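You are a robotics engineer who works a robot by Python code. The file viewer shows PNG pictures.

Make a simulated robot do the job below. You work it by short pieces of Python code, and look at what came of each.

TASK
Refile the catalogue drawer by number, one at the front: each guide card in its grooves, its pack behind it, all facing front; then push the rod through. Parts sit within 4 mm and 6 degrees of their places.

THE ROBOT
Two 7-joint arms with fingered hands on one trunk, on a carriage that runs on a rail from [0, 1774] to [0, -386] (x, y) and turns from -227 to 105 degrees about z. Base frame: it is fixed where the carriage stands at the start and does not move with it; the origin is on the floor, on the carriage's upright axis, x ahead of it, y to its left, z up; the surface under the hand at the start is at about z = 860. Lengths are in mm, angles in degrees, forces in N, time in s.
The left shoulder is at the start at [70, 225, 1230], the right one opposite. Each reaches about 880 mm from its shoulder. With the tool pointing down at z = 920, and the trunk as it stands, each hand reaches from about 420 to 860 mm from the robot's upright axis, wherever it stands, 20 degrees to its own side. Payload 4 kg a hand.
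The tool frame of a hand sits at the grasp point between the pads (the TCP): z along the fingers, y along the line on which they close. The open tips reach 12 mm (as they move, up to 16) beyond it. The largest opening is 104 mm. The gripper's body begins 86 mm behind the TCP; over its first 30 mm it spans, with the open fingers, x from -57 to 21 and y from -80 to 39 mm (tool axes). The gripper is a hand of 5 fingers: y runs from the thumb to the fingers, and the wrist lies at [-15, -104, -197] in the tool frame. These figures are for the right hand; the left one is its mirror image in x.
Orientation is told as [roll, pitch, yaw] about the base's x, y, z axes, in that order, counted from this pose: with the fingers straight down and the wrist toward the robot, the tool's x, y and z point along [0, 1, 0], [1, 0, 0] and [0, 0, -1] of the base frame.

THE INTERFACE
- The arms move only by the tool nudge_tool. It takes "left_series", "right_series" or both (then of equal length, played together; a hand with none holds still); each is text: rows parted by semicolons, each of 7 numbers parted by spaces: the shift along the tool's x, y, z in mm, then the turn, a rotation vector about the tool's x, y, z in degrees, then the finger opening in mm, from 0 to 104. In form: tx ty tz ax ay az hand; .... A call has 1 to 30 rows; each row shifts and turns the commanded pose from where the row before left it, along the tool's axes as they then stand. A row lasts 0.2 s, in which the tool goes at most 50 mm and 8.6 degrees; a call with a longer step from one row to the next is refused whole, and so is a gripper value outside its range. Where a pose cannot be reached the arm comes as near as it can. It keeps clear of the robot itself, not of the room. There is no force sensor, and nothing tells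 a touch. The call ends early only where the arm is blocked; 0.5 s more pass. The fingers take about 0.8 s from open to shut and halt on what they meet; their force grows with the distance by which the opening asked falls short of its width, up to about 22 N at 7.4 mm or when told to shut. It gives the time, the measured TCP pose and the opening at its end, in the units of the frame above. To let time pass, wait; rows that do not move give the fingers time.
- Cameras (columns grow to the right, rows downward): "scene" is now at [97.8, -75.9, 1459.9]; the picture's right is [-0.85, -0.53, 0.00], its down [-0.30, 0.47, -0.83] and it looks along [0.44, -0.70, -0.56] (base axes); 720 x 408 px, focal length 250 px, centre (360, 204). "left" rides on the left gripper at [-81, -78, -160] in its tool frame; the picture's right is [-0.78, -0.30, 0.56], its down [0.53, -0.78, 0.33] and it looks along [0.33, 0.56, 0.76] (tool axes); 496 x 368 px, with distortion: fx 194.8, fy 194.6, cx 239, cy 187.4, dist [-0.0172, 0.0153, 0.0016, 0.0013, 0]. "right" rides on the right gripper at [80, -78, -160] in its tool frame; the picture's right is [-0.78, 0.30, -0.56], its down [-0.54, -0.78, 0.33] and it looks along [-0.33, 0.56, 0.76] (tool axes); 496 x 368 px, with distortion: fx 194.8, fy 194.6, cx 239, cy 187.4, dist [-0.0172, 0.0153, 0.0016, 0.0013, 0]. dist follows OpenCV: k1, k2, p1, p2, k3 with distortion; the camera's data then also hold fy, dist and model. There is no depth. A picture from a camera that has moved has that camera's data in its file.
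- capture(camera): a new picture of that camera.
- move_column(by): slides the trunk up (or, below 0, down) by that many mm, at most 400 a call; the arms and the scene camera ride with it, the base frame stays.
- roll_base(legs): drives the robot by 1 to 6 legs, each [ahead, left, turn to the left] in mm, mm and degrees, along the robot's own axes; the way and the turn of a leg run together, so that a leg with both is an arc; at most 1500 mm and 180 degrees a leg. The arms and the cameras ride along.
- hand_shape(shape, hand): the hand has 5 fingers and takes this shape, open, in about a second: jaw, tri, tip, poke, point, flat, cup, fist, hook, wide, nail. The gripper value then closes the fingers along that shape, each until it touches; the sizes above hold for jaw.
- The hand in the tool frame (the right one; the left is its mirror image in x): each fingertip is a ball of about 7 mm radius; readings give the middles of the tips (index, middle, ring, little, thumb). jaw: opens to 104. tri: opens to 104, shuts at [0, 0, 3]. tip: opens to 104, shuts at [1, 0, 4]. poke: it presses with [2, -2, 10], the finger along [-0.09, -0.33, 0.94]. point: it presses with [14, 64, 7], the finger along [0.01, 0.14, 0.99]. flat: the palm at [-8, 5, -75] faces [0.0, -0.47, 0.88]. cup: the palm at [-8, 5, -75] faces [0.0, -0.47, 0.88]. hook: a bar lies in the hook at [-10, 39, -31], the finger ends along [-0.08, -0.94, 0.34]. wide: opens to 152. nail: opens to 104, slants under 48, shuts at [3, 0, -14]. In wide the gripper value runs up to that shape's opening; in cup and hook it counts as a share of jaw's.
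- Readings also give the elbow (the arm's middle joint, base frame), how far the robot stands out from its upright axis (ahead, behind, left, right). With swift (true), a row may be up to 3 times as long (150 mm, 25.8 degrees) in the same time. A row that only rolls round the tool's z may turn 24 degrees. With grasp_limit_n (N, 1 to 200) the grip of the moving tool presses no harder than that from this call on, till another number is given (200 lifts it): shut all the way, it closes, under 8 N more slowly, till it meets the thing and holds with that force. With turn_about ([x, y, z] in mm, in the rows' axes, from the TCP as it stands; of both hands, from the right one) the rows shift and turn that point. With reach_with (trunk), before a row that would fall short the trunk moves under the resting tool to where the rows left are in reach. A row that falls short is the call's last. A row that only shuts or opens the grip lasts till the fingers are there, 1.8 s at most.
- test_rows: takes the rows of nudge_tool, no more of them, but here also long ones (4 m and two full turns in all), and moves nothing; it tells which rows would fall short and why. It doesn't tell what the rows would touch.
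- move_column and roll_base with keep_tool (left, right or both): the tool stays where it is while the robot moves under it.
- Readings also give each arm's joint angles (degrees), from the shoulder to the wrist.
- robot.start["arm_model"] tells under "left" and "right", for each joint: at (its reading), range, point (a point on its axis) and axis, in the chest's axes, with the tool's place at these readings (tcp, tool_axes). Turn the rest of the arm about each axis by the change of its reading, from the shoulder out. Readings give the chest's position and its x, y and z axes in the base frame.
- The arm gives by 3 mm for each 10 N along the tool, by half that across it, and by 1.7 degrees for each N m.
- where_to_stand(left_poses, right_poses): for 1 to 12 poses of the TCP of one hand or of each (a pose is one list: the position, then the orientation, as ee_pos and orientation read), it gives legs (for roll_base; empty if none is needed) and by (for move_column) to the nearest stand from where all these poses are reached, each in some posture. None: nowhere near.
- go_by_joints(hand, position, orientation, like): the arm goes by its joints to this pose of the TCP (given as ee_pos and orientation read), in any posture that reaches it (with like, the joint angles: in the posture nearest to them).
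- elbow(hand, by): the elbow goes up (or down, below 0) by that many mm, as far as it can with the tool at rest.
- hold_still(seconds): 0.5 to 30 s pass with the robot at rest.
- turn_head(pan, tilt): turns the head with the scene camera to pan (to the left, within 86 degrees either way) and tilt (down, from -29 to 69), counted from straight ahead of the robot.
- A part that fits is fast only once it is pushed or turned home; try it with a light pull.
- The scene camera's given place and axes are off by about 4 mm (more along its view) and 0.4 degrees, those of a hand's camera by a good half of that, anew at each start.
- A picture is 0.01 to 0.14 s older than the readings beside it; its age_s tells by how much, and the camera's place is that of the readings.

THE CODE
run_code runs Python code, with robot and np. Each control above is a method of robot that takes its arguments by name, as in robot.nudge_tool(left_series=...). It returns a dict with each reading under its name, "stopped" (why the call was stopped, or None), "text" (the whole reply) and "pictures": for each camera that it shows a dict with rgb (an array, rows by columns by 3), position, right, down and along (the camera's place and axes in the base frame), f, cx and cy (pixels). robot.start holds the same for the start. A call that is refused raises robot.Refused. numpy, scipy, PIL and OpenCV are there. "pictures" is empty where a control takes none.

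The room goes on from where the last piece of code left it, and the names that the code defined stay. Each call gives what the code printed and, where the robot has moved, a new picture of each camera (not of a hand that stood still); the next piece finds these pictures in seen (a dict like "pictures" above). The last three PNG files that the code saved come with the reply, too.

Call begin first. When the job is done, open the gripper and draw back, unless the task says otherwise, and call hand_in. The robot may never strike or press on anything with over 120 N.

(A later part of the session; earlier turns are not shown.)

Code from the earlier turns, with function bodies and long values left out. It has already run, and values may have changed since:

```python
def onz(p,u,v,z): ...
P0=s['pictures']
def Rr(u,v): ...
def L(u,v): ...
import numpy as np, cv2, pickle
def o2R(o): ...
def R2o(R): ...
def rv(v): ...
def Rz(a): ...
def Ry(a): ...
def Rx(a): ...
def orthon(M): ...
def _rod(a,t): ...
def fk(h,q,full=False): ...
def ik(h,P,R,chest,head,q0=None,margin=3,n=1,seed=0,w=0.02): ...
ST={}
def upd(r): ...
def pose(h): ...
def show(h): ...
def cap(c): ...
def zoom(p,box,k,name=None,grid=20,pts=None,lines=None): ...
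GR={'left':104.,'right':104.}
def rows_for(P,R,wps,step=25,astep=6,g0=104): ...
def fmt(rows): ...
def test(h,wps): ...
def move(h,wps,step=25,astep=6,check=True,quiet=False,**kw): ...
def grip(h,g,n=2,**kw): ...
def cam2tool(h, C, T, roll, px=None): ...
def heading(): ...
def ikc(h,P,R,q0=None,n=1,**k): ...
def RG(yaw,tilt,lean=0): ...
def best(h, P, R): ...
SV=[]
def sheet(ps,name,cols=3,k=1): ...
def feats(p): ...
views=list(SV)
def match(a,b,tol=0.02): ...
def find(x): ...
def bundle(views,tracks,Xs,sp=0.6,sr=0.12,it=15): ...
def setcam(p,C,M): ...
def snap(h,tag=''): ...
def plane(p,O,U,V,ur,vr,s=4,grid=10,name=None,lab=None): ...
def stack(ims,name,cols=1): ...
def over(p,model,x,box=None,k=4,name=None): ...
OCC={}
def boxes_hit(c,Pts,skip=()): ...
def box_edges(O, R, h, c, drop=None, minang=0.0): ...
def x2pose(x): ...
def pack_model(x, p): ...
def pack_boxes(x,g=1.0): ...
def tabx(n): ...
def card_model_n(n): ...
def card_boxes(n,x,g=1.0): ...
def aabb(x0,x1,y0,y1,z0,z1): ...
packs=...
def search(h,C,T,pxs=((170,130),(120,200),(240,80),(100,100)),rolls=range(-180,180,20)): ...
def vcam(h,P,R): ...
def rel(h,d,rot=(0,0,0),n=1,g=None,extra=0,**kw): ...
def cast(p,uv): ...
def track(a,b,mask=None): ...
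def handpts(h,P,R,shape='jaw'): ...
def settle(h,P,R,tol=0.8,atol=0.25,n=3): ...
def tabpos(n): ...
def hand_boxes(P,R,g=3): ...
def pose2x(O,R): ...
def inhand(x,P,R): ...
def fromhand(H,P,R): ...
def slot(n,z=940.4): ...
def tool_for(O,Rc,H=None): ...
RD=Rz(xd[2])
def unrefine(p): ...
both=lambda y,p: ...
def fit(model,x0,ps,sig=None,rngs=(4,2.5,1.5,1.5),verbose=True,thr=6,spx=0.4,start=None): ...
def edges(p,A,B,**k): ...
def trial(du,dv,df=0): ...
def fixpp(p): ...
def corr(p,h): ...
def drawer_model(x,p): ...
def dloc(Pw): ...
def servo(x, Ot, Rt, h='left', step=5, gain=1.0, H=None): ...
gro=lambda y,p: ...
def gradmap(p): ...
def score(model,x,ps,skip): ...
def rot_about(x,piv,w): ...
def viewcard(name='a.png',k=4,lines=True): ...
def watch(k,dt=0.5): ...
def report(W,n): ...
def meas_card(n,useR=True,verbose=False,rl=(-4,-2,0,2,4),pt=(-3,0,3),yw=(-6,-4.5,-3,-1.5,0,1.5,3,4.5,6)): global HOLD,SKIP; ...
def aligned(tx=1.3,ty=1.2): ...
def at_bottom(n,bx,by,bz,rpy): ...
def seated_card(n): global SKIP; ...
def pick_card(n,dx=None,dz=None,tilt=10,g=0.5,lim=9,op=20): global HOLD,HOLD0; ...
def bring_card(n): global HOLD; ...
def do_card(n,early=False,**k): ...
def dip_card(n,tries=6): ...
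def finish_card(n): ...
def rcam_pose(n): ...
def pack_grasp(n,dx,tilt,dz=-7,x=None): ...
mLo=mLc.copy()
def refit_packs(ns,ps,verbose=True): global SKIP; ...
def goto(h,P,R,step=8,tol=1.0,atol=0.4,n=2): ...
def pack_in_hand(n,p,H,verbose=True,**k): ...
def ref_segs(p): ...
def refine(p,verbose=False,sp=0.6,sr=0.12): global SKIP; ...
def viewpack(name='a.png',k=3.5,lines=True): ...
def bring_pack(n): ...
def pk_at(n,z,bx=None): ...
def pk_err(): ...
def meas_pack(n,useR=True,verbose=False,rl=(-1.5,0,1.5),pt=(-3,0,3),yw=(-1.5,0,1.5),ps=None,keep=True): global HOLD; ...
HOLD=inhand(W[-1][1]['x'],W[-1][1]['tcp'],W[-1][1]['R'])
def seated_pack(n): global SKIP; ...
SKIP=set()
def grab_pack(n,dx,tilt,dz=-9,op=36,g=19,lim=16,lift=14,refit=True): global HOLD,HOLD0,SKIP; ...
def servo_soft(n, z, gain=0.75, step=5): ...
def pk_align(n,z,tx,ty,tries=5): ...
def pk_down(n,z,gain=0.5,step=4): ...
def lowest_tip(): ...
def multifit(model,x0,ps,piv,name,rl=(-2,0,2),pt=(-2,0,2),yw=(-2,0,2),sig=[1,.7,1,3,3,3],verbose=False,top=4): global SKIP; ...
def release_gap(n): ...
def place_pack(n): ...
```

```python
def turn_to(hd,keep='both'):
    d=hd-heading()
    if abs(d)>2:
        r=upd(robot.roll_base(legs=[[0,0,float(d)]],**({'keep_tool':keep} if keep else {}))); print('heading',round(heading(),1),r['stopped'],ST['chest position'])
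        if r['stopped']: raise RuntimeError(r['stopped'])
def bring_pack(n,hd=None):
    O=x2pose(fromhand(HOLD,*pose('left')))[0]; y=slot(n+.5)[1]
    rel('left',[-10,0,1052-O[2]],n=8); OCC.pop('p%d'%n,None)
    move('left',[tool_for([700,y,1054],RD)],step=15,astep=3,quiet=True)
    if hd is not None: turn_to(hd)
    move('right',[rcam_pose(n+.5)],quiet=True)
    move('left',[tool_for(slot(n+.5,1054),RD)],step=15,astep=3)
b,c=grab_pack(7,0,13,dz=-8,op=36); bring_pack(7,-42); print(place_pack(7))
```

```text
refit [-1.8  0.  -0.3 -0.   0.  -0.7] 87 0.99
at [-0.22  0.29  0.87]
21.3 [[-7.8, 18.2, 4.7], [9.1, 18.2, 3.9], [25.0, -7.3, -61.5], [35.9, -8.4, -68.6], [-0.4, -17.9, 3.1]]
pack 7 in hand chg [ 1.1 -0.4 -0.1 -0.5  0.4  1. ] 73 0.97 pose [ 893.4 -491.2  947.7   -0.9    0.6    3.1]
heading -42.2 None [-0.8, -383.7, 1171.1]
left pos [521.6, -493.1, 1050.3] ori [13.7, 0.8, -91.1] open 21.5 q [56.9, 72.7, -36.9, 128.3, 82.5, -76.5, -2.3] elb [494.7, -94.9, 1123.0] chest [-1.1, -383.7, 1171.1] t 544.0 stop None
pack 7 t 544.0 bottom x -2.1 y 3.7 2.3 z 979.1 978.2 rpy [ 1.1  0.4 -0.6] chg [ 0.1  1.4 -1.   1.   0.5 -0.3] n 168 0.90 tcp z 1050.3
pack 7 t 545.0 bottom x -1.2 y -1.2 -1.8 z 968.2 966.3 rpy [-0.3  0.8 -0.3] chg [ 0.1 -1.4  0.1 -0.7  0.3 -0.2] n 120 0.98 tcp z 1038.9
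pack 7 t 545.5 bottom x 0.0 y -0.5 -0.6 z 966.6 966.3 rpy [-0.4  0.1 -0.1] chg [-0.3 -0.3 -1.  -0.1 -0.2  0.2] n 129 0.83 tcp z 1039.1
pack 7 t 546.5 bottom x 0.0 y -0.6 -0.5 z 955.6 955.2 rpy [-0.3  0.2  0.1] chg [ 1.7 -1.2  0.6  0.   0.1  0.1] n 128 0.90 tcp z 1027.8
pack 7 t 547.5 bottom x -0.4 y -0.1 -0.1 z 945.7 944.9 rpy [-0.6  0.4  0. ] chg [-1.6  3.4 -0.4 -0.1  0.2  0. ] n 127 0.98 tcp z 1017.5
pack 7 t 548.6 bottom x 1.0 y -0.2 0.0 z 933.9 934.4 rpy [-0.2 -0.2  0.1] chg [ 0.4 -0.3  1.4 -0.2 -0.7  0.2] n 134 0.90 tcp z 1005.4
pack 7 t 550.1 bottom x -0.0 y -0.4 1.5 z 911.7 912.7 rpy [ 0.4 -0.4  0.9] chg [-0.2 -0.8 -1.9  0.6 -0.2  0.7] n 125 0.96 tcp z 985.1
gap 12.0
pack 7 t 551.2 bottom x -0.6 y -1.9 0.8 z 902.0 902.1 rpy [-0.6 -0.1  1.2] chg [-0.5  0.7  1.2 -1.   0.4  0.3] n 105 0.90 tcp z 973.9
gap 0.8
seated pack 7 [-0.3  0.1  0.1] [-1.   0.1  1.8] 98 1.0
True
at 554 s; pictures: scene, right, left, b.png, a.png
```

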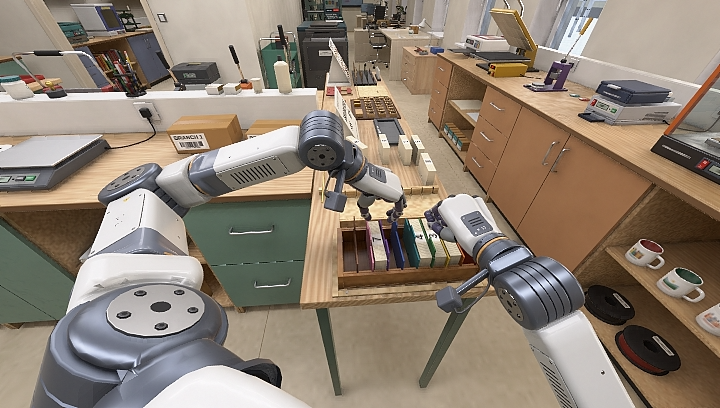

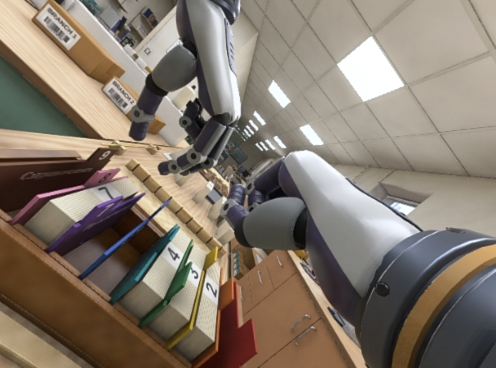

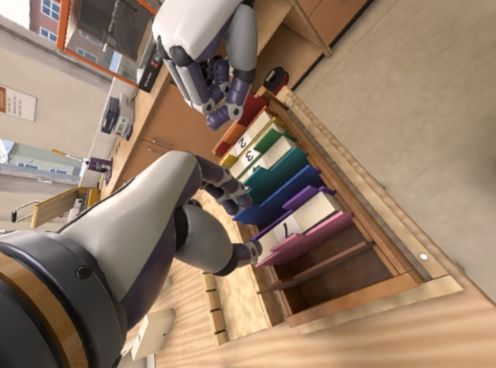

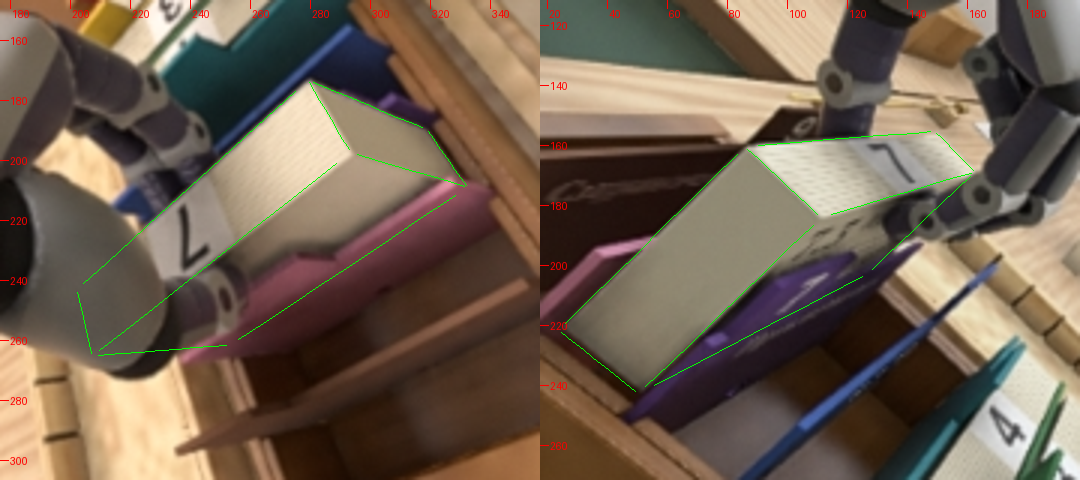

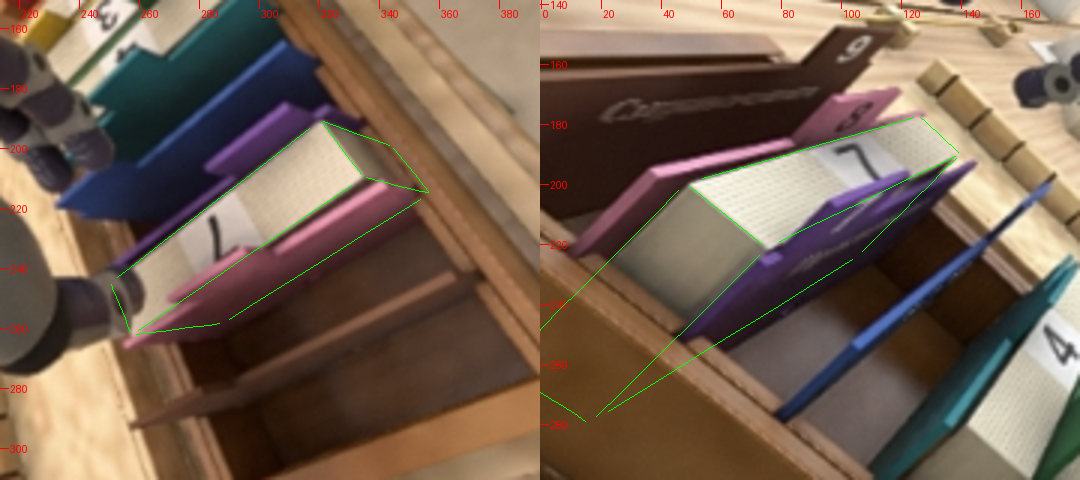

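```python
move('left',[([700,-520,1060],RG(-90,18))],quiet=True)
def park_right():
    C=Rz(heading()); ch=np.array(ST['chest position']); P=ch+C@[590,-120,0]; P[2]=1085
    P0,R0_=pose('right'); move('right',[([P0[0]-30,P0[1]-20,1060],None),(P,C@o2R([-10,-35,35]))])
park_right(); turn_to(-76,'left'); show('left'); show('right')
for t in(16,19,22,25):
    G,Rg=pack_grasp(8,0,t); print(t,test('left',[(G+[0,0,60],Rg),(G,Rg)])[:200])
```

```text
right pos [358.2, -868.9, 1082.6] ori [-9.5, -35.1, -7.0] open 0.0 q [42.8, 35.9, -28.0, 123.4, 35.4, -65.3, 17.2] elb [-78.7, -876.4, 979.5] chest [-0.1, -382.9, 1173.1] t 559.6 stop None
heading -75.6 None [-0.2, -382.7, 1173.1]
left pos [699.6, -514.6, 1058.7] ori [17.8, 0.0, -89.9] open 30.2 q [60.7, 129.6, -67.6, 106.8, 118.6, -44.6, -45.7] elb [459.5, -160.1, 1280.3] chest [-0.2, -382.7, 1173.1] t 564.6 stop None
right pos [32.7, -985.3, 1083.3] ori [-9.7, -35.1, -40.4] open 0.0 q [42.7, 35.9, -28.0, 123.5, 35.3, -65.4, 17.2] elb [-335.7, -752.4, 975.0] chest [-0.2, -382.7, 1173.1] t 564.6 stop None
16 every row is in reach
left fingertips at the last pose, as now bent (base frame): [[877.0, -748.0, 924.0], [894.0, -749.0, 929.0], [894.0, -719.0, 991.0], [903.0, -719.0, 1000.0], [888.0, -702.0, 927.
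19 every row is in reach
left fingertips at the last pose, as now bent (base frame): [[877.0, -748.0, 924.0], [894.0, -749.0, 930.0], [891.0, -719.0, 991.0], [900.0, -718.0, 1001.0], [887.0, -702.0, 927.
22 every row is in reach
left fingertips at the last pose, as now bent (base frame): [[877.0, -748.0, 923.0], [894.0, -749.0, 930.0], [888.0, -719.0, 992.0], [896.0, -718.0, 1001.0], [887.0, -702.0, 927.
25 every row is in reach
left fingertips at the last pose, as now bent (base frame): [[877.0, -748.0, 923.0], [894.0, -749.0, 930.0], [884.0, -719.0, 991.0], [892.0, -718.0, 1001.0], [887.0, -702.0, 927.
at 565 s; pictures: scene, right, left
```

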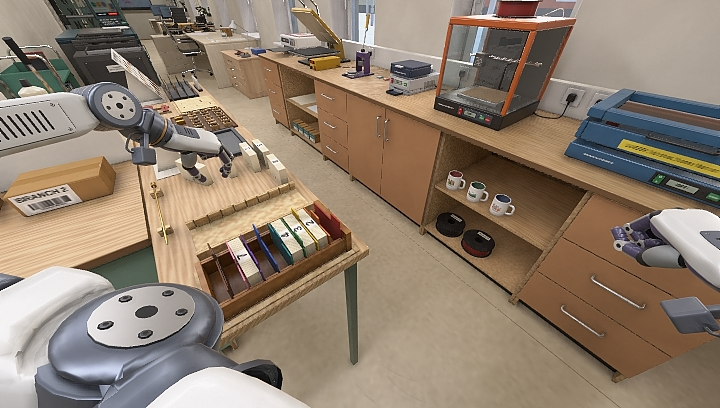

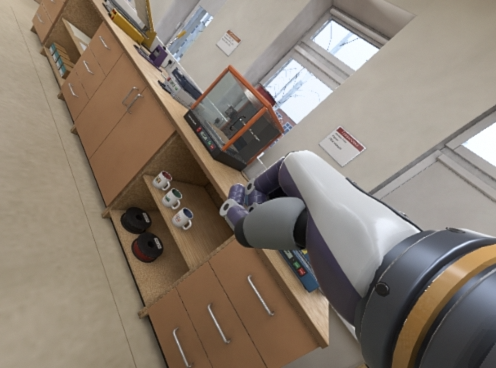

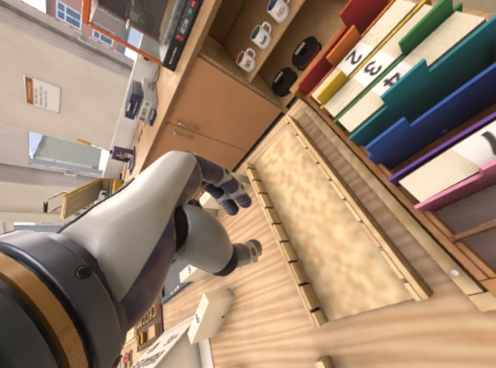

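```python
def bring_pack(n,hd=None):
    O=x2pose(fromhand(HOLD,*pose('left')))[0]; y=slot(n+.5)[1]
    rel('left',[-15,5,1052-O[2]],n=8); OCC.pop('p%d'%n,None)
    move('left',[tool_for([715,min(y,-520),1056],RD)],step=15,astep=3,quiet=True)
    if hd is not None: turn_to(hd,'left')
    P0,_=pose('right'); Pr,Rr_=rcam_pose(n+.5)
    move('left',[tool_for([715,y,1056],RD)],step=15,astep=3,quiet=True)
    move('right',[(Pr+[-20,-20,30],Rr_),(Pr,Rr_)],quiet=True)
    move('left',[tool_for(slot(n+.5,1054),RD)],step=15,astep=3)
b,c=grab_pack(8,0,18,dz=-8,op=38); bring_pack(8,-40); print(place_pack(8))
```

```text
refit [-1.4  0.8 -0.3 -0.  -0.  -0.3] 91 0.92
at [-1.05 -0.82 -0.98]
21.9 [[-7.3, 17.5, 4.1], [8.6, 18.5, 3.8], [25.7, -6.5, -64.1], [36.7, -6.8, -69.6], [0.4, -17.4, 2.9]]
pack 8 in hand chg [-3.6 -2.1  0.4  0.   1.   0.9] 77 1.0 pose [ 884.  -722.8  949.    -0.     1.    -2. ]
heading -39.5 None [-1.2, -384.0, 1172.2]
left pos [527.5, -462.0, 1048.2] ori [19.4, 0.3, -90.9] open 20.9 q [52.8, 75.7, -34.7, 131.8, 79.2, -72.5, -5.4] elb [470.9, -58.7, 1128.4] chest [-1.3, -384.0, 1172.2] t 594.7 stop None
pack 8 t 594.7 bottom x 3.5 y -0.4 -2.2 z 976.8 976.6 rpy [ 0.2  0.1 -0.8] chg [ 3.   0.6 -2.5  0.2  0.2 -0.9] n 181 0.96 tcp z 1048.2
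pack 8 t 596.0 bottom x 0.5 y -1.1 -0.6 z 966.8 966.0 rpy [-0.5  0.4  0.2] chg [-0.6  1.2  0.1 -0.6 -0.1  0.5] n 129 0.91 tcp z 1038.0
pack 8 t 597.0 bottom x 1.0 y 0.7 1.6 z 955.3 955.5 rpy [ 0.2 -0.1  0.4] chg [ 1.2 -1.4  1.5  0.1  0.2  0.3] n 134 0.94 tcp z 1026.0
pack 8 t 597.9 bottom x -1.0 y -0.1 0.1 z 944.9 944.7 rpy [0.1 0.1 0.1] chg [-0.8  1.5 -0.8 -0.3  0.1 -0.4] n 141 0.89 tcp z 1015.5
pack 8 t 598.7 bottom x -0.3 y -0.1 1.0 z 933.2 932.9 rpy [0.3 0.1 0.5] chg [ 1.1 -0.9  1.4  0.3  0.2  0.5] n 135 0.94 tcp z 1003.1
pack 8 t 599.9 bottom x 1.2 y -1.5 -0.2 z 913.2 913.7 rpy [ 0.2 -0.2  0.6] chg [ 0.1  1.2 -1.2 -0.1 -0.5  0. ] n 111 0.98 tcp z 983.8
pack 8 t 600.6 bottom x 0.3 y -0.4 -0.6 z 912.8 914.3 rpy [-0.1 -0.7 -0.1] chg [ 0.2  0.3 -1.9  0.5 -0.4  0. ] n 115 0.84 tcp z 985.3
gap 8.1
pack 8 t 601.4 bottom x -1.1 y -0.9 -0.2 z 906.4 905.8 rpy [-0.3  0.3  0.4] chg [-1.9 -0.2 -0.2 -0.4  0.6  0.4] n 105 0.92 tcp z 977.9
gap 0.7
seated pack 8 [ 0.   0.8 -0.3] [-0.3  0.3 -0.2] 127 0.99
True
at 604 s; pictures: scene, right, left, b.png, a.png
```

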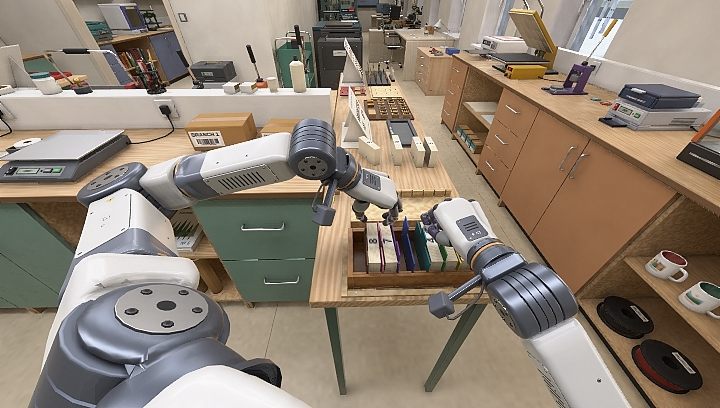

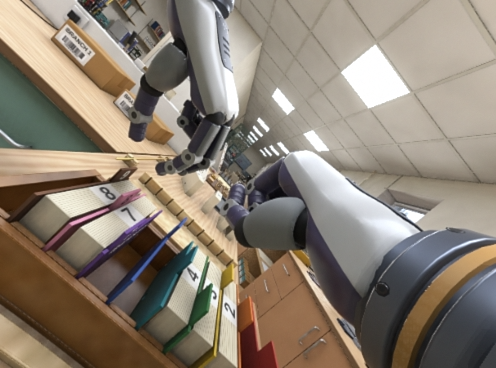

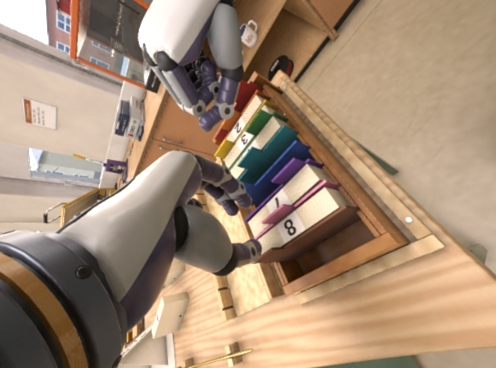

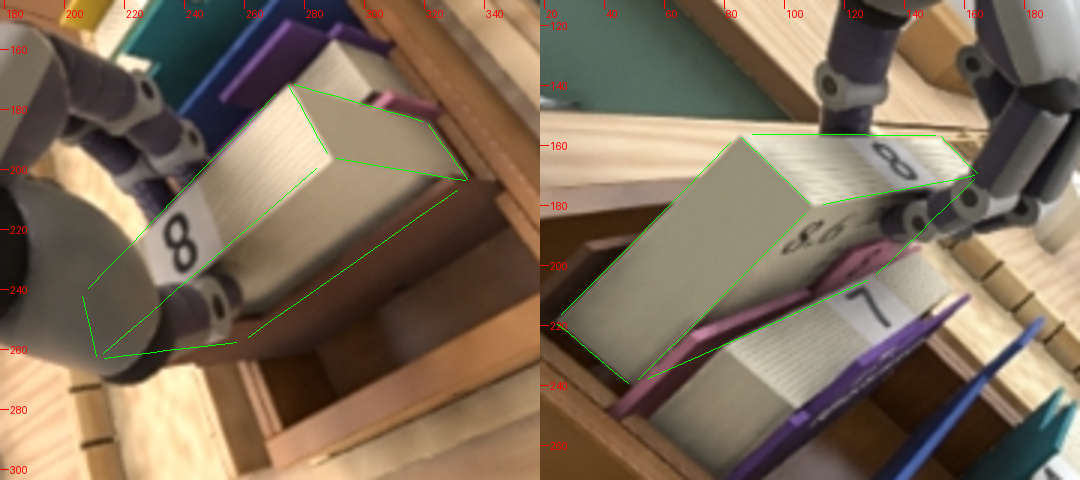

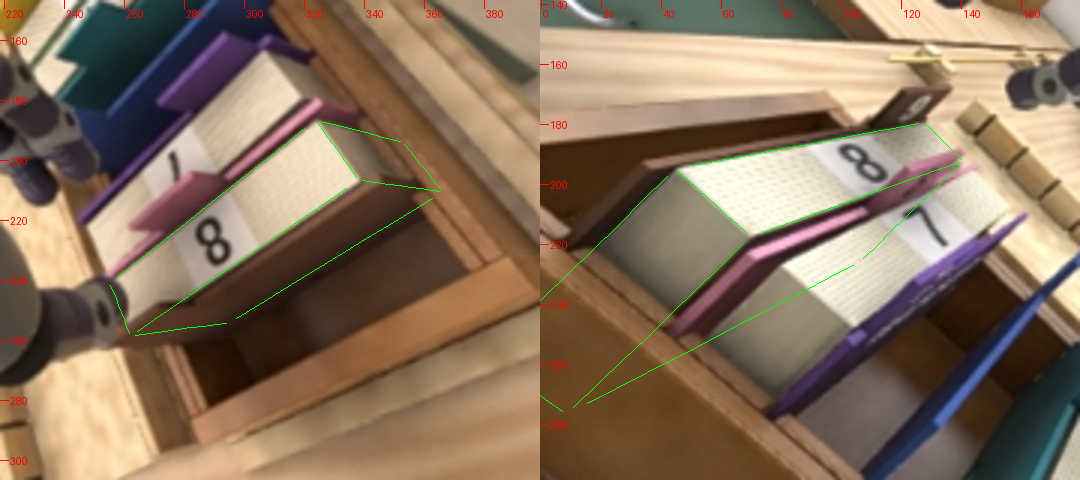

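```python
move('left',[([720,-520,1070],RG(-90,25))],quiet=True)
park_right()
qpark=[45,8,0,75,0,0,0]
def park_joints():
    p_,R_,pts=fk('right',qpark,True); C=Rz(heading()); ch=np.array(ST['chest position'])
    print('park',ch+C@p_,'elbow(chest)',pts[3])
    r=upd(robot.go_by_joints(hand='right',position=list(ch+C@p_),orientation=list(R2o(C@R_)),like=qpark)); show('right')
p_,R_,pts=fk('right',qpark,True); print(p_,pts[3],R2o(R_)); print(np.array(ST['chest position'])+Rz(heading())@p_)
```

```text
right pos [378.9, -851.6, 1086.5] ori [-10.2, -35.0, -4.6] open 0.0 q [44.4, 36.8, -28.8, 123.8, 35.5, -66.1, 18.6] elb [-54.0, -887.0, 983.7] chest [-0.6, -384.6, 1169.6] t 609.7 stop None
[ 817.97 -284.53   -1.74] [ 322.16 -272.33 -223.99] [-40.21 -81.23  34.2 ]
[  450.14 -1124.11  1167.86]
at 610 s; pictures: scene, right, left
```

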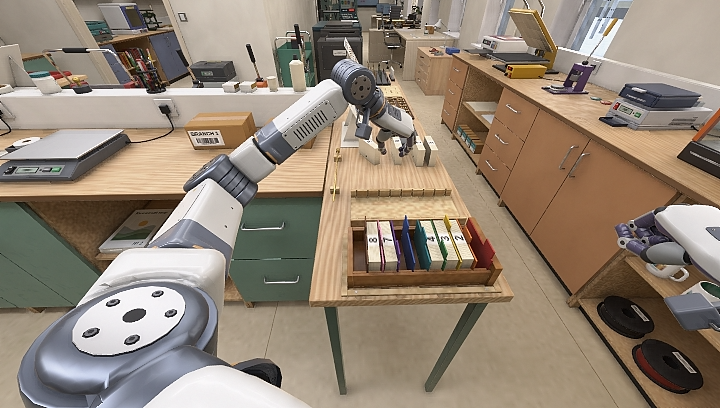

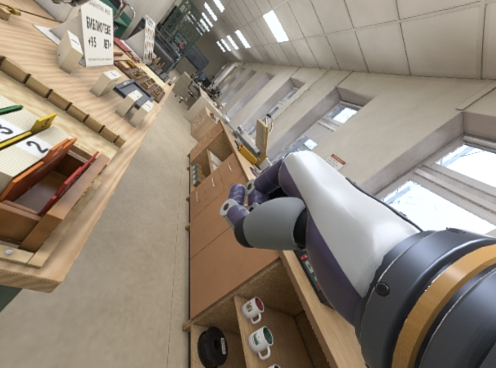

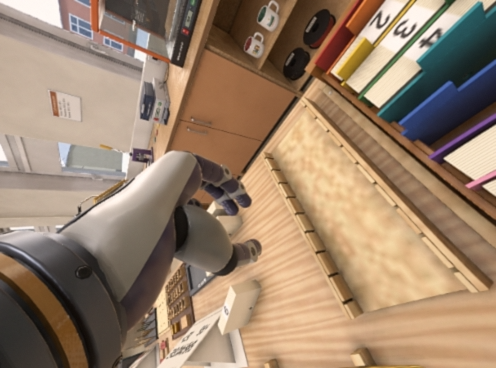

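```python
print([onz(P0['scene'],u,v,z).round() for u,v in[(606,187),(300,121)] for z in(860,900)])
qpark=[45,6,-10,92,20,0,0]; park_joints()
move('left',[([780,-600,1060],RG(-90,30))],quiet=True)
turn_to(-89,'left'); upd(robot.turn_head(pan=70,tilt=32)); show('left'); show('right')
for n,dx,ts in[(5,-54,(48,52,56)),(1,-52,(46,50,54)),(6,-52,(44,48,52)),(9,-50,(36,42,48))]:
    for t in ts:
        G,Rg=pack_grasp(n,dx,t,dz=-11); print(n,t,G.round(),test('left',[(G+[-40,0,40],Rg),(G,Rg)])[:160].replace('\n',' '))
```

```text
[array([ -347., -1585.,   860.]), array([ -317., -1484.,   900.]), array([ 1685., -1638.,   860.]), array([ 1579., -1534.,   900.])]
park [ 470.79 -955.36 1288.87] elbow(chest) [ 323.22 -257.11 -225.49]
right pos [471.3, -954.0, 1288.3] ori [161.4, -81.4, 176.4] open 0.0 q [45.3, 6.3, -10.1, 91.8, 17.3, 0.1, 3.1] elb [86.1, -791.1, 946.6] chest [-0.9, -384.5, 1169.0] t 611.7 stop None
heading -89.9 None [-0.2, -383.4, 1170.8]
left pos [775.9, -610.0, 1058.8] ori [30.2, -0.6, -90.7] open 30.5 q [63.4, 133.0, -76.0, 95.3, 112.4, -36.1, -50.6] elb [484.7, -259.6, 1273.3] chest [-0.2, -383.4, 1170.8] t 622.0 stop None
right pos [-140.9, -1110.2, 1288.7] ori [161.2, -81.5, 125.9] open 0.0 q [45.0, 6.4, -10.1, 91.9, 17.3, 0.1, 3.1] elb [-256.5, -707.6, 946.5] chest [-0.2, -383.4, 1170.8] t 622.0 stop None
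5 48 [ 987. -726.  926.] every row is in reach left fingertips at the last pose, as now bent (base frame): [[983.0, -750.0, 916.0], [996.0, -750.0, 930.0], [963.0, -719.0, 981.0], [965.
5 52 [ 987. -726.  926.] every row is in reach left fingertips at the last pose, as now bent (base frame): [[984.0, -750.0, 916.0], [995.0, -750.0, 930.0], [959.0, -719.0, 979.0], [960.
5 56 [ 987. -726.  926.] left hand would fall short: row 2 (row 2: joint 3, 5 at its end (1 is at the shoulder); short by 10.0 mm and 0.0 degrees; another posture of the arm reaches the
1 46 [ 991. -679.  926.] left hand would fall short: row 2 (row 2: joint 5 at its end (1 is at the shoulder); short by 6.0 mm and 0.0 degrees; another posture of the arm reaches the las
1 50 [ 991. -679.  926.] every row is in reach left fingertips at the last pose, as now bent (base frame): [[988.0, -702.0, 916.0], [1000.0, -702.0, 930.0], [965.0, -672.0, 980.0], [967
1 54 [ 991. -679.  926.] every row is in reach left fingertips at the last pose, as now bent (base frame): [[989.0, -702.0, 916.0], [999.0, -702.0, 930.0], [961.0, -672.0, 978.0], [962.
6 44 [1007. -594.  926.] left hand would fall short: row 2 (row 2: joint 3 at its end (1 is at the shoulder); short by 7.0 mm and 0.0 degrees; the last pose is in reach with the trunk m
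6 48 [1007. -594.  926.] every row is in reach left fingertips at the last pose, as now bent (base frame): [[1004.0, -617.0, 916.0], [1016.0, -617.0, 930.0], [983.0, -588.0, 981.0], [98
6 52 [1007. -594.  926.] every row is in reach left fingertips at the last pose, as now bent (base frame): [[1004.0, -617.0, 916.0], [1015.0, -617.0, 930.0], [979.0, -588.0, 979.0], [98
9 36 [1015. -506.  926.] every row is in reach left fingertips at the last pose, as now bent (base frame): [[1022.0, -529.0, 917.0], [1035.0, -522.0, 928.0], [1001.0, -506.0, 985.0], [1
9 42 [1015. -506.  926.] every row is in reach left fingertips at the last pose, as now bent (base frame): [[1023.0, -529.0, 916.0], [1034.0, -522.0, 929.0], [996.0, -510.0, 983.0], [99
9 48 [1015. -506.  925.] every row is in reach left fingertips at the last pose, as now bent (base frame): [[1023.0, -529.0, 916.0], [1034.0, -523.0, 929.0], [990.0, -512.0, 981.0], [99
at 622 s; pictures: scene, right, left
```

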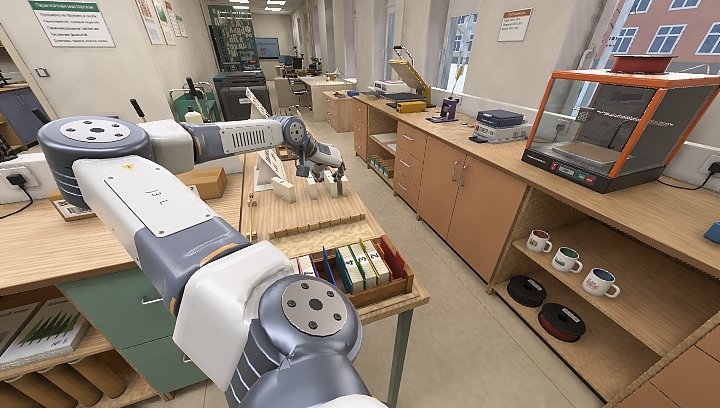

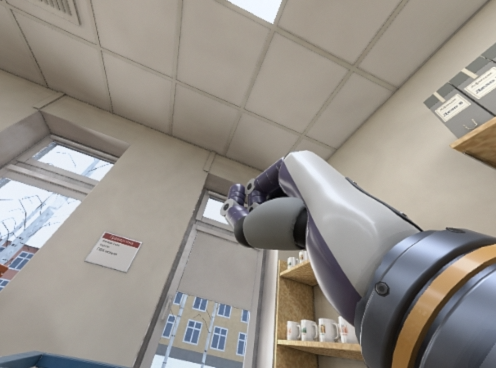

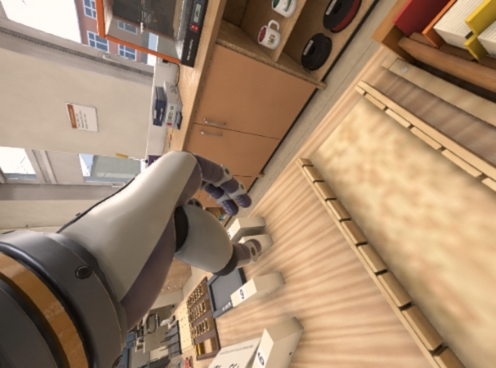

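```python
turn_to(-80,'left'); r=upd(robot.move_column(by=-45,keep_tool='left')); show('left'); show('right')
G,Rg=pack_grasp(5,-54,50,dz=-11); GR['left']=34
print(test('left',[(G+[-90,0,70],Rg),(G+[-30,0,20],Rg),(G,Rg),(G+[-150,0,2],Rg)]))
move('left',[(G+[-90,0,70],Rg)]); a=snap('left'); a['mask']=mLo
```

```text
heading -79.9 None [-0.3, -383.6, 1170.8]
left pos [775.0, -610.5, 1060.1] ori [29.9, -0.4, -90.6] open 30.5 q [54.1, 120.6, -56.2, 93.9, 106.0, -44.0, -41.6] elb [511.4, -238.8, 1228.9] chest [-0.2, -383.2, 1126.1] t 625.4 stop None
right pos [-12.6, -1124.7, 1244.3] ori [161.3, -81.4, 136.0] open 0.0 q [45.0, 6.3, -10.1, 91.9, 17.5, 0.2, 2.9] elb [-202.4, -749.7, 900.8] chest [-0.2, -383.2, 1126.1] t 625.4 stop None
every row is in reach
left fingertips at the last pose, as now bent (base frame): [[835.0, -749.0, 918.0], [846.0, -749.0, 931.0], [812.0, -719.0, 981.0], [814.0, -718.0, 994.0], [841.0, -702.0, 925.0]]
left pos [898.3, -727.9, 995.0] ori [50.0, 0.0, -91.1] open 31.6 q [44.1, 93.1, -46.2, 69.8, 73.2, -31.9, -40.3] elb [568.0, -361.5, 1137.9] chest [-0.1, -384.0, 1126.1] t 627.4 stop None
at 627 s; pictures: scene, right, left
```

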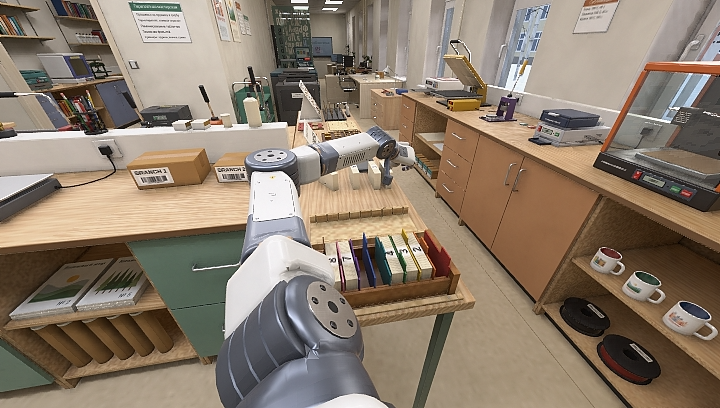

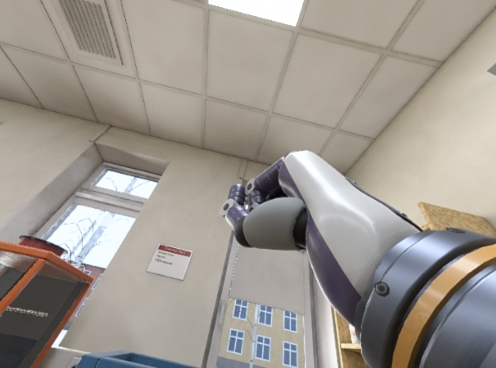

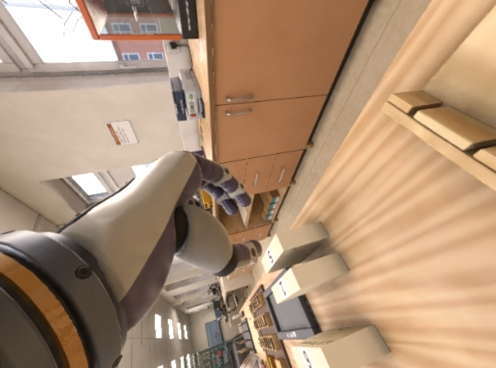

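```python
grip('left',44,1); grip('left',35,2)
move('left',[(G+[-26,0,16],Rg)],step=12); settle('left',G+[-26,0,16],Rg); b=snap('left'); b['mask']=mLo; print(ST['left_opening'],ST['left_fingertips'])
for k in list(OCC):
    if k.startswith('hand'): del OCC[k]
refit_packs([5,1,6,9],[a,b,views[4],views[5],views[19]])
allp=lambda y,p:[s_ for n in(5,1,6) for s_ in pack_model(packs[n],p)]
over(b,allp,None,box=(190,150,370,330),k=5,name='a.png')
```

```text
left pos [960.8, -723.8, 941.2] ori [49.9, 0.1, -91.1] open 35.9 q [47.1, 80.3, -42.4, 45.6, 87.3, -30.2, -69.6] elb [574.0, -414.2, 1087.7] chest [0.2, -384.3, 1126.0] t 631.0 stop None
35.9 [[-7.5, 23.4, 3.1], [9.5, 25.2, 4.3], [24.9, -6.6, -55.8], [36.1, -8.3, -62.1], [-0.2, -25.5, 3.2]]
5 [1042.3 -726.6  934.7   -0.    -0.    -0.9] d [-1.4  0.4 -0.1 -0.  -0.   0.1] 217 0.89
1 [1044.1 -677.8  934.2    0.    -0.     0.2] d [-1.4  0.3 -0.5  0.  -0.  -0.2] 270 0.86
6 [1060.6 -593.6  934.2    0.    -0.     0.6] d [-0.7  0.2 -0.5  0.  -0.   0.5] 241 0.85
9 [1060.  -481.3  934.    -0.    -0.    28.8] d [-0.6 -0.4 -0.1 -0.  -0.  -0. ] 43 0.98
at 633 s; pictures: scene, left, a.png
```

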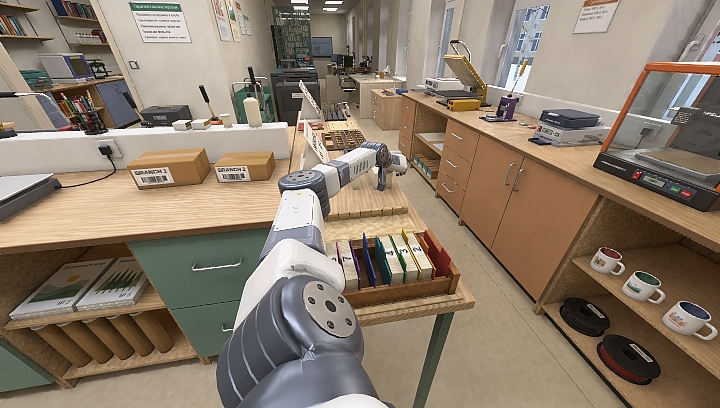

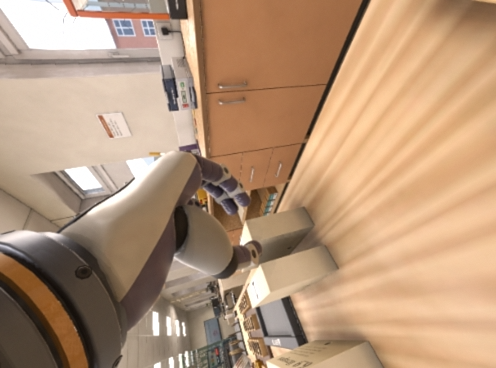

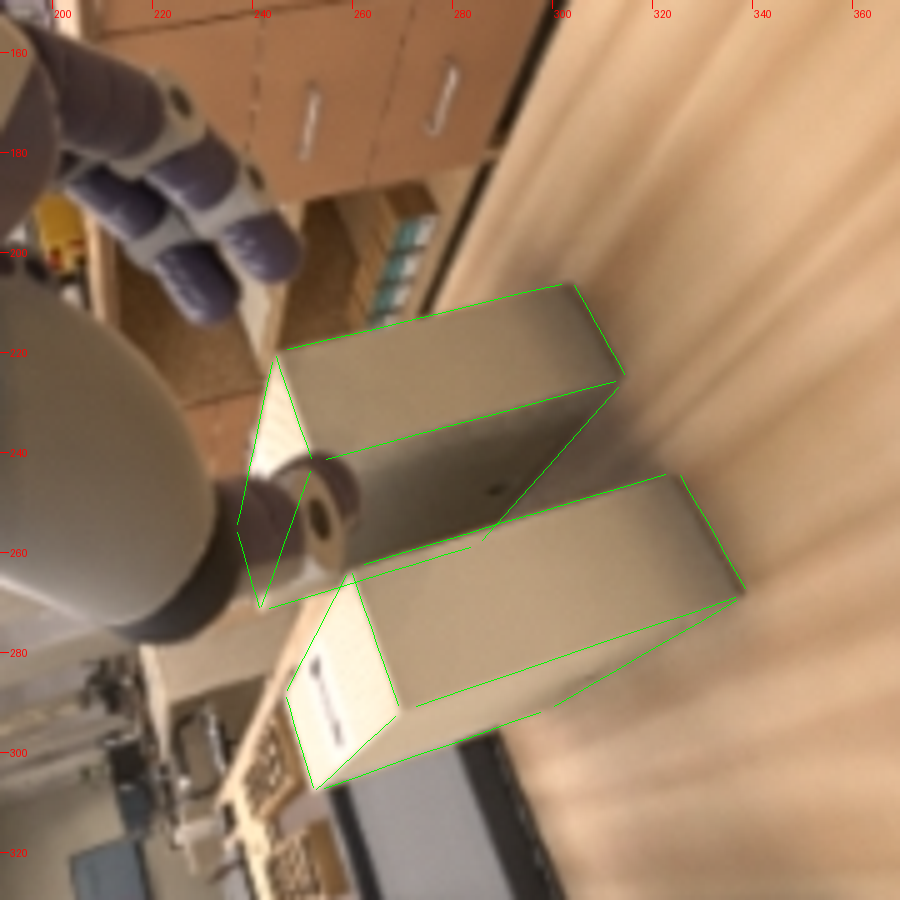

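```python
G,Rg=pack_grasp(5,-52,50,dz=-12)
goto('left',G+[-12,-1.5,9],Rg,n=1); goto('left',G+[0,-1.5,0],Rg,n=1,tol=1.5,step=5); print(pose('left')[0]-G); c0=snap('left')
rel('left',[0,1.5,0],g=26); grip('left',19.5,3,grasp_limit_n=12); c1=snap('left'); print(ST['left_opening'],ST['left_fingertips'])
HOLD=HOLD0=inhand(packs[5],c1['tcp'],c1['R'])
rel('left',[-30,0.5,2],n=6); c2=snap('left'); show('left')
for p in(c1,c2): p['x'],_=pack_in_hand(5,p,HOLD0,pt=(-2,0,2))
stack([zoom(c0,(190,170,350,320),3.3)]+[over(p,pack_model,p['x'],box=(190,170,350,320),k=3.3) for p in(c1,c2)],'a.png',3)
```

```text
[ 0.07 -2.27  1.48]
22.6 [[-9.8, 17.7, 3.9], [9.0, 19.7, 3.1], [25.2, -5.5, -64.0], [35.5, -6.9, -69.5], [0.2, -18.1, 2.5]]
left pos [959.8, -725.8, 926.2] ori [50.1, -0.2, -90.6] open 21.8 q [44.1, 79.6, -41.3, 45.8, 86.5, -28.1, -68.0] elb [570.5, -416.6, 1085.7] chest [0.0, -384.0, 1126.0] t 640.1 stop None
pack 5 in hand chg [-0.9 -0.7 -0.9  0.1 -0.4  0.2] 47 1.0 pose [1041.3 -727.2  934.1    0.1   -0.4   -0.8]
pack 5 in hand chg [-0.4 -0.3 -0.8 -1.1 -1.4  1.6] 48 0.94 pose [1012.7 -725.1  934.9   -1.3   -1.6    0.8]
at 640 s; pictures: scene, left, a.png
```

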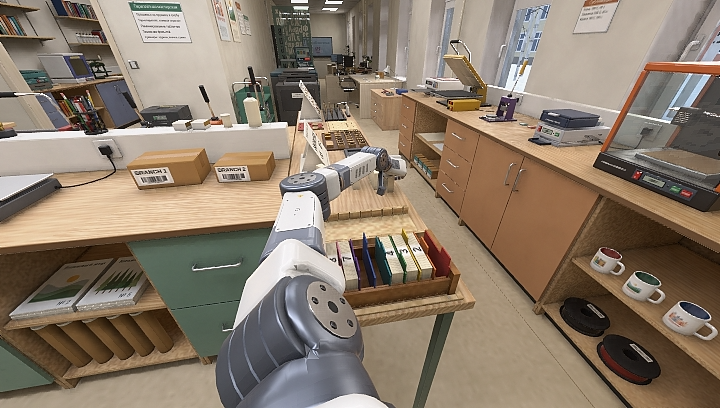

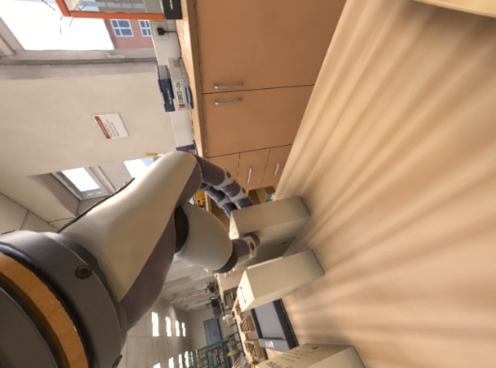

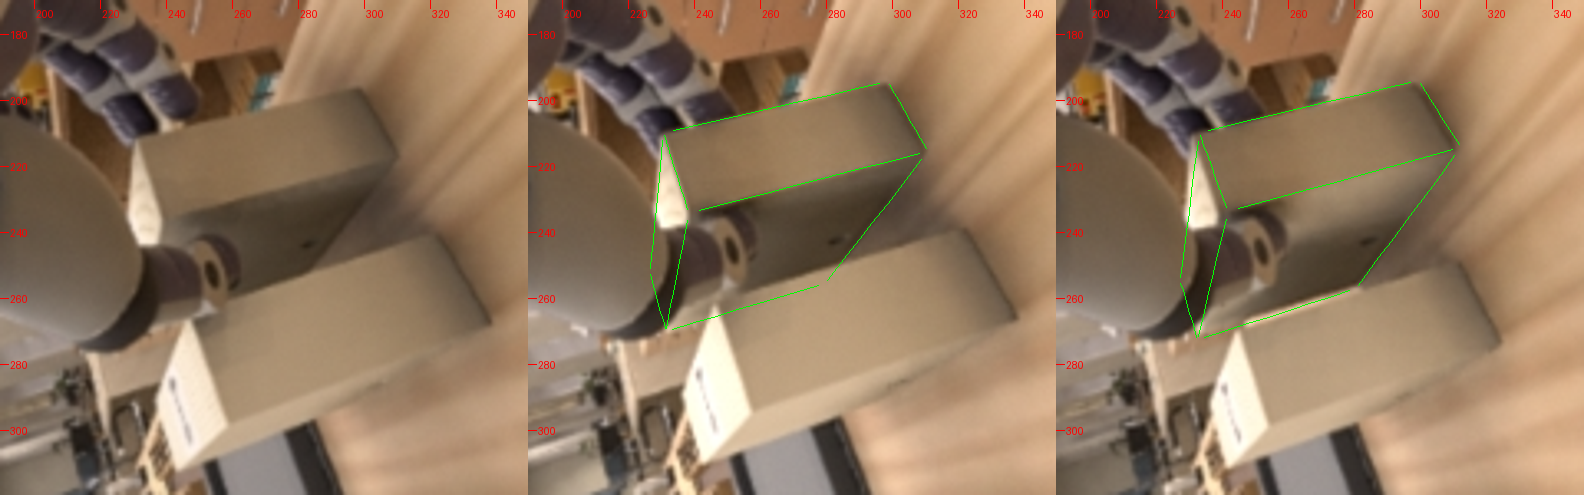

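```python
def drag(n,ds):
    for d in ds:
        rel('left',d,n=max(1,int(np.linalg.norm(d)/7))); c=snap('left'); c['x'],inl=pack_in_hand(n,c,HOLD0,pt=(-2,0,2),yw=(-9,-6,-3,0,3,6,9)); print('  elbow',ST['left_elbow'],ST['left_opening'],pose('left')[0])
        assert ST['left_opening']>17 and abs(c['x'][3])<7
    return c
def letgo(n,c):
    global SKIP
    x=c['x']; grip('left',40,3); P,R=pose('left'); rel('left',R@[0,0,-22]+[0,0,8],n=3); a=snap('left'); a['mask']=mLo
    rel('left',[0,0,40],n=3); b=snap('left'); b['mask']=mLo
    SKIP={'p%d'%n}; packs[n]=fit(pack_model,[x[0],x[1],934.5,0,0,x[5]],[a,b],sig=[4,3,.5,.01,.01,3],rngs=(4,2,1.2)); SKIP=set(); OCC['p%d'%n]=pack_boxes(packs[n])
    stack([over(p,pack_model,packs[n],box=(190,160,370,330),k=3) for p in(a,b)],'a.png',2)
c=drag(5,[[-62,3,0],[-60,4,-1]]); letgo(5,c)
```

```text
pack 5 in hand chg [ 0.8 -0.6 -1.4  0.1  0.6  0.9] 52 1.0 pose [ 950.6 -723.   932.9    0.     0.5   -0.2]
  elbow [568.0, -362.7, 1132.9] 21.9 [ 896.1 -722.3  926.7]
pack 5 in hand chg [-1.   2.7  0.8  1.7  4.7  8.2] 33 0.91 pose [ 889.4 -709.6  930.1    2.     4.5    7.2]
  elbow [562.4, -340.8, 1166.6] 22.3 [ 836.5 -718.5  925.3]
n 93 inl 0.88 x [ 883.97 -708.23  936.3    -0.      0.      7.4 ] sd [0.54 0.2  0.3  0.01 0.01 0.13]
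at 648 s; pictures: scene, left, a.png
```

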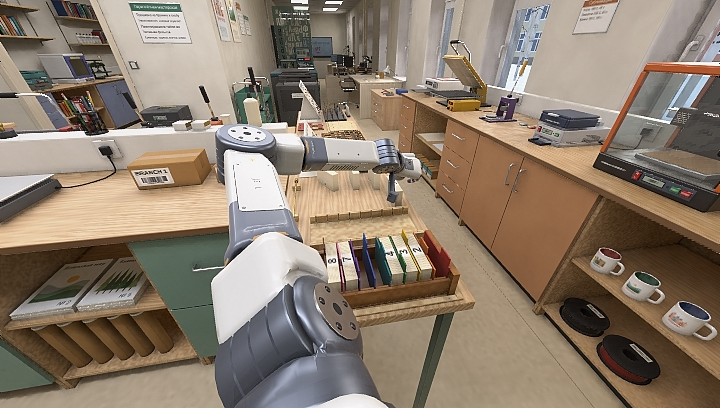

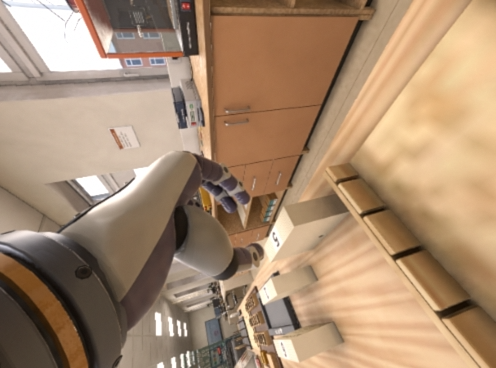

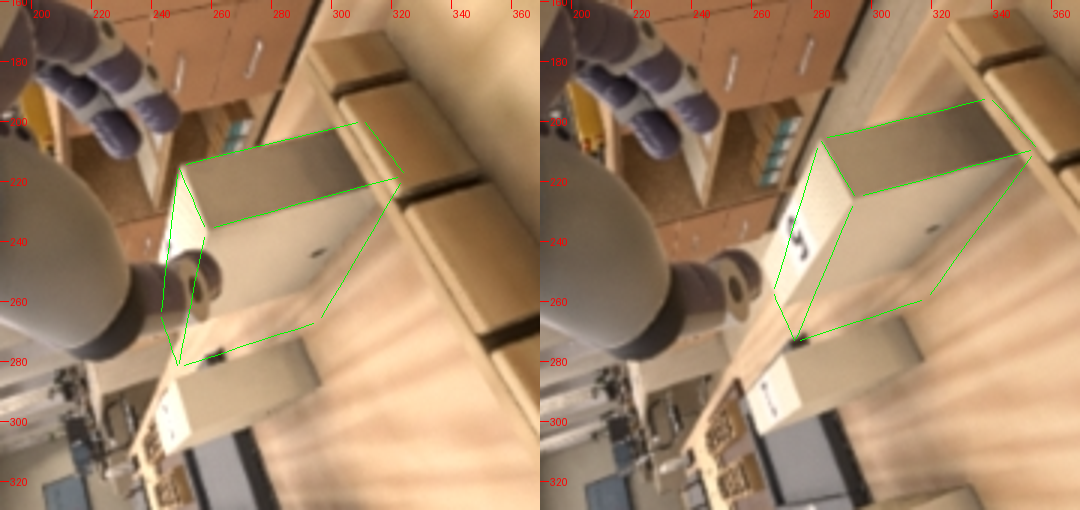

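```python
def find_pack(n,ps,near,yaws=range(-12,13,3)):
    global SKIP
    SKIP={'p%d'%n}; out=[]
    for yw in yaws:
        x0=np.r_[np.array(near)[:2]+(Rz(yw)@[62.5,0,0])[:2],934.5,0,0,yw]
        x=fit(pack_model,x0,ps,sig=[4,3,.4,.01,.01,3],rngs=(4,2,1.2),verbose=False); out.append((fit.n*fit.inl,x))
    SKIP=set(); out.sort(key=lambda a:-a[0]); packs[n]=out[0][1]; OCC['p%d'%n]=pack_boxes(packs[n]); print('pack',n,packs[n].round(1),[round(o[0]) for o in out])
    stack([over(p,pack_model,packs[n],box=(190,160,370,330),k=3) for p in ps],'a.png',2)
def drag(n,ds):
    for d in ds:
        rel('left',d,n=max(1,int(np.linalg.norm(d)/7))); c=snap('left'); c['x'],inl=pack_in_hand(n,c,HOLD0,pt=(-2,0,2),yw=(-3,0,3)); print('  elbow',ST['left_elbow'],ST['left_opening'],pose('left')[0])
        assert ST['left_opening']>17 and abs(c['x'][3])<7
    return c
def letgo(n,c,yaws=range(-12,13,3)):
    O,R=x2pose(fromhand(HOLD0,c['tcp'],c['R'])); near=O+R@[-62.5,0,0]
    grip('left',40,3); P,R=pose('left'); rel('left',R@[0,0,-22]+[0,0,8],n=3); a=snap('left'); a['mask']=mLo
    rel('left',[0,0,40],n=3); b=snap('left'); b['mask']=mLo
    find_pack(n,[a,b],near,yaws)
O,R=x2pose(fromhand(HOLD0,c['tcp'],c['R'])); find_pack(5,SV[-2:],O+R@[-62.5,0,0])
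```

```text
pack 5 [ 891.1 -719.3  934.    -0.    -0.    -0.1] [117, 111, 96, 96, 87, 87, 86, 80, 66]
at 648 s; pictures: a.png
```

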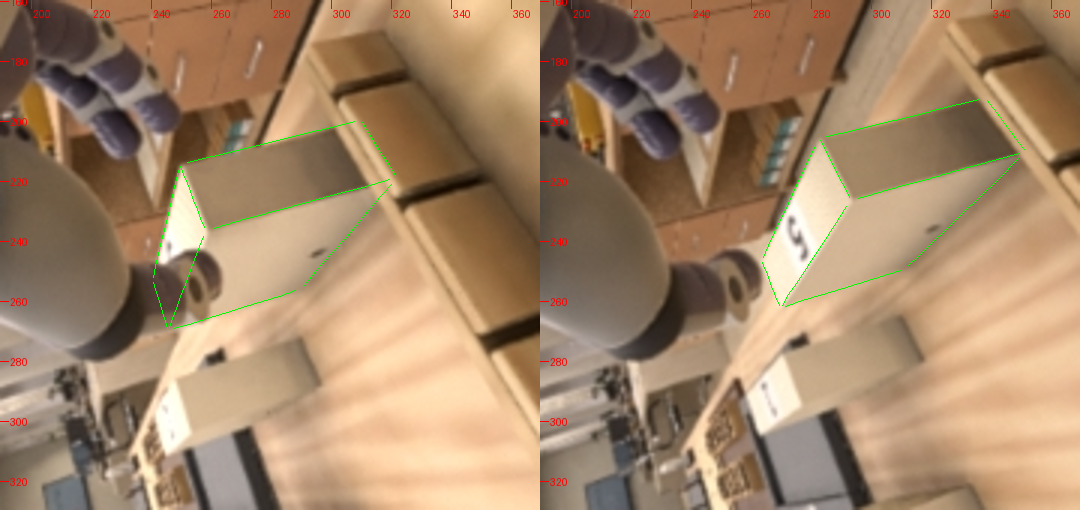

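```python
def unpark_right():
    C=Rz(heading()); ch=np.array(ST['chest position']); P=ch+C@[590,-120,0]; P[2]=1100
    r=upd(robot.go_by_joints(hand='right',position=list(P),orientation=list(R2o(C@o2R([-10,-35,35]))),like=[44,36,-28,123,35,-66,18])); show('right')
def column_to(z):
    d=z-ST['chest position'][2]
    if abs(d)>8: r=upd(robot.move_column(by=float(d),keep_tool='left')); assert not r['stopped']
def bring_pack(n,hd=None,unpark=False):
    O=x2pose(fromhand(HOLD,*pose('left')))[0]; y=slot(n+.5)[1]
    rel('left',[-15,5,1052-O[2]],n=8); OCC.pop('p%d'%n,None)
    move('left',[tool_for([735,min(max(y,-620),-520),1058],RD)],step=15,astep=3,quiet=True)
    column_to(1172)
    if hd is not None: turn_to(hd,'left')
    if unpark: unpark_right()
    P0,_=pose('right'); Pr,Rr_=rcam_pose(n+.5)
    move('left',[tool_for([715,y,1056],RD)],step=15,astep=3,quiet=True)
    move('right',[(Pr+[-20,-20,30],Rr_),(Pr,Rr_)],quiet=True)
    move('left',[tool_for(slot(n+.5,1054),RD)],step=15,astep=3)
b,c=grab_pack(5,0,17,dz=-8,op=38); bring_pack(5,-48,True); upd(robot.turn_head(pan=36,tilt=40)); x=meas_pack(5); viewpack(k=3)
```

```text
refit [ 0.1 -0.6 -0.  -0.   0.   0. ] 97 0.99
at [-0.77  0.04  0.57]
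22.3 [[-7.4, 17.2, 4.0], [9.1, 17.7, 3.4], [25.6, -5.5, -65.3], [37.9, -6.0, -69.7], [-0.5, -19.5, 3.4]]
pack 5 in hand chg [-0.9  0.8 -0.6  0.2 -0.1  0.5] 77 1.0 pose [ 891.6 -717.1  947.4    0.3   -0.1    0.5]
heading -47.8 None [-0.6, -383.5, 1170.7]
right pos [306.4, -900.5, 1099.4] ori [-10.0, -35.2, -12.8] open 0.0 q [73.0, 55.1, -64.1, 123.7, 36.6, -50.6, 44.0] elb [-183.5, -917.0, 1118.5] chest [-0.2, -383.4, 1169.9] t 672.7 stop None
left pos [525.2, -565.8, 1049.0] ori [17.0, -0.4, -90.1] open 22.0 q [52.5, 64.3, -31.4, 127.5, 70.1, -83.3, 3.4] elb [527.4, -182.7, 1088.5] chest [-0.3, -384.1, 1173.4] t 679.8 stop None
pack 5 t 681.2 bottom x -0.2 y -2.6 -2.7 z 978.2 978.1 rpy [ 0.4  0.  -0. ] chg [-0.8 -0.8  1.1  0.5  0.2 -0.4] n 177 0.94 tcp z 1049.1
at 681 s; pictures: scene, right, left, a.png
```

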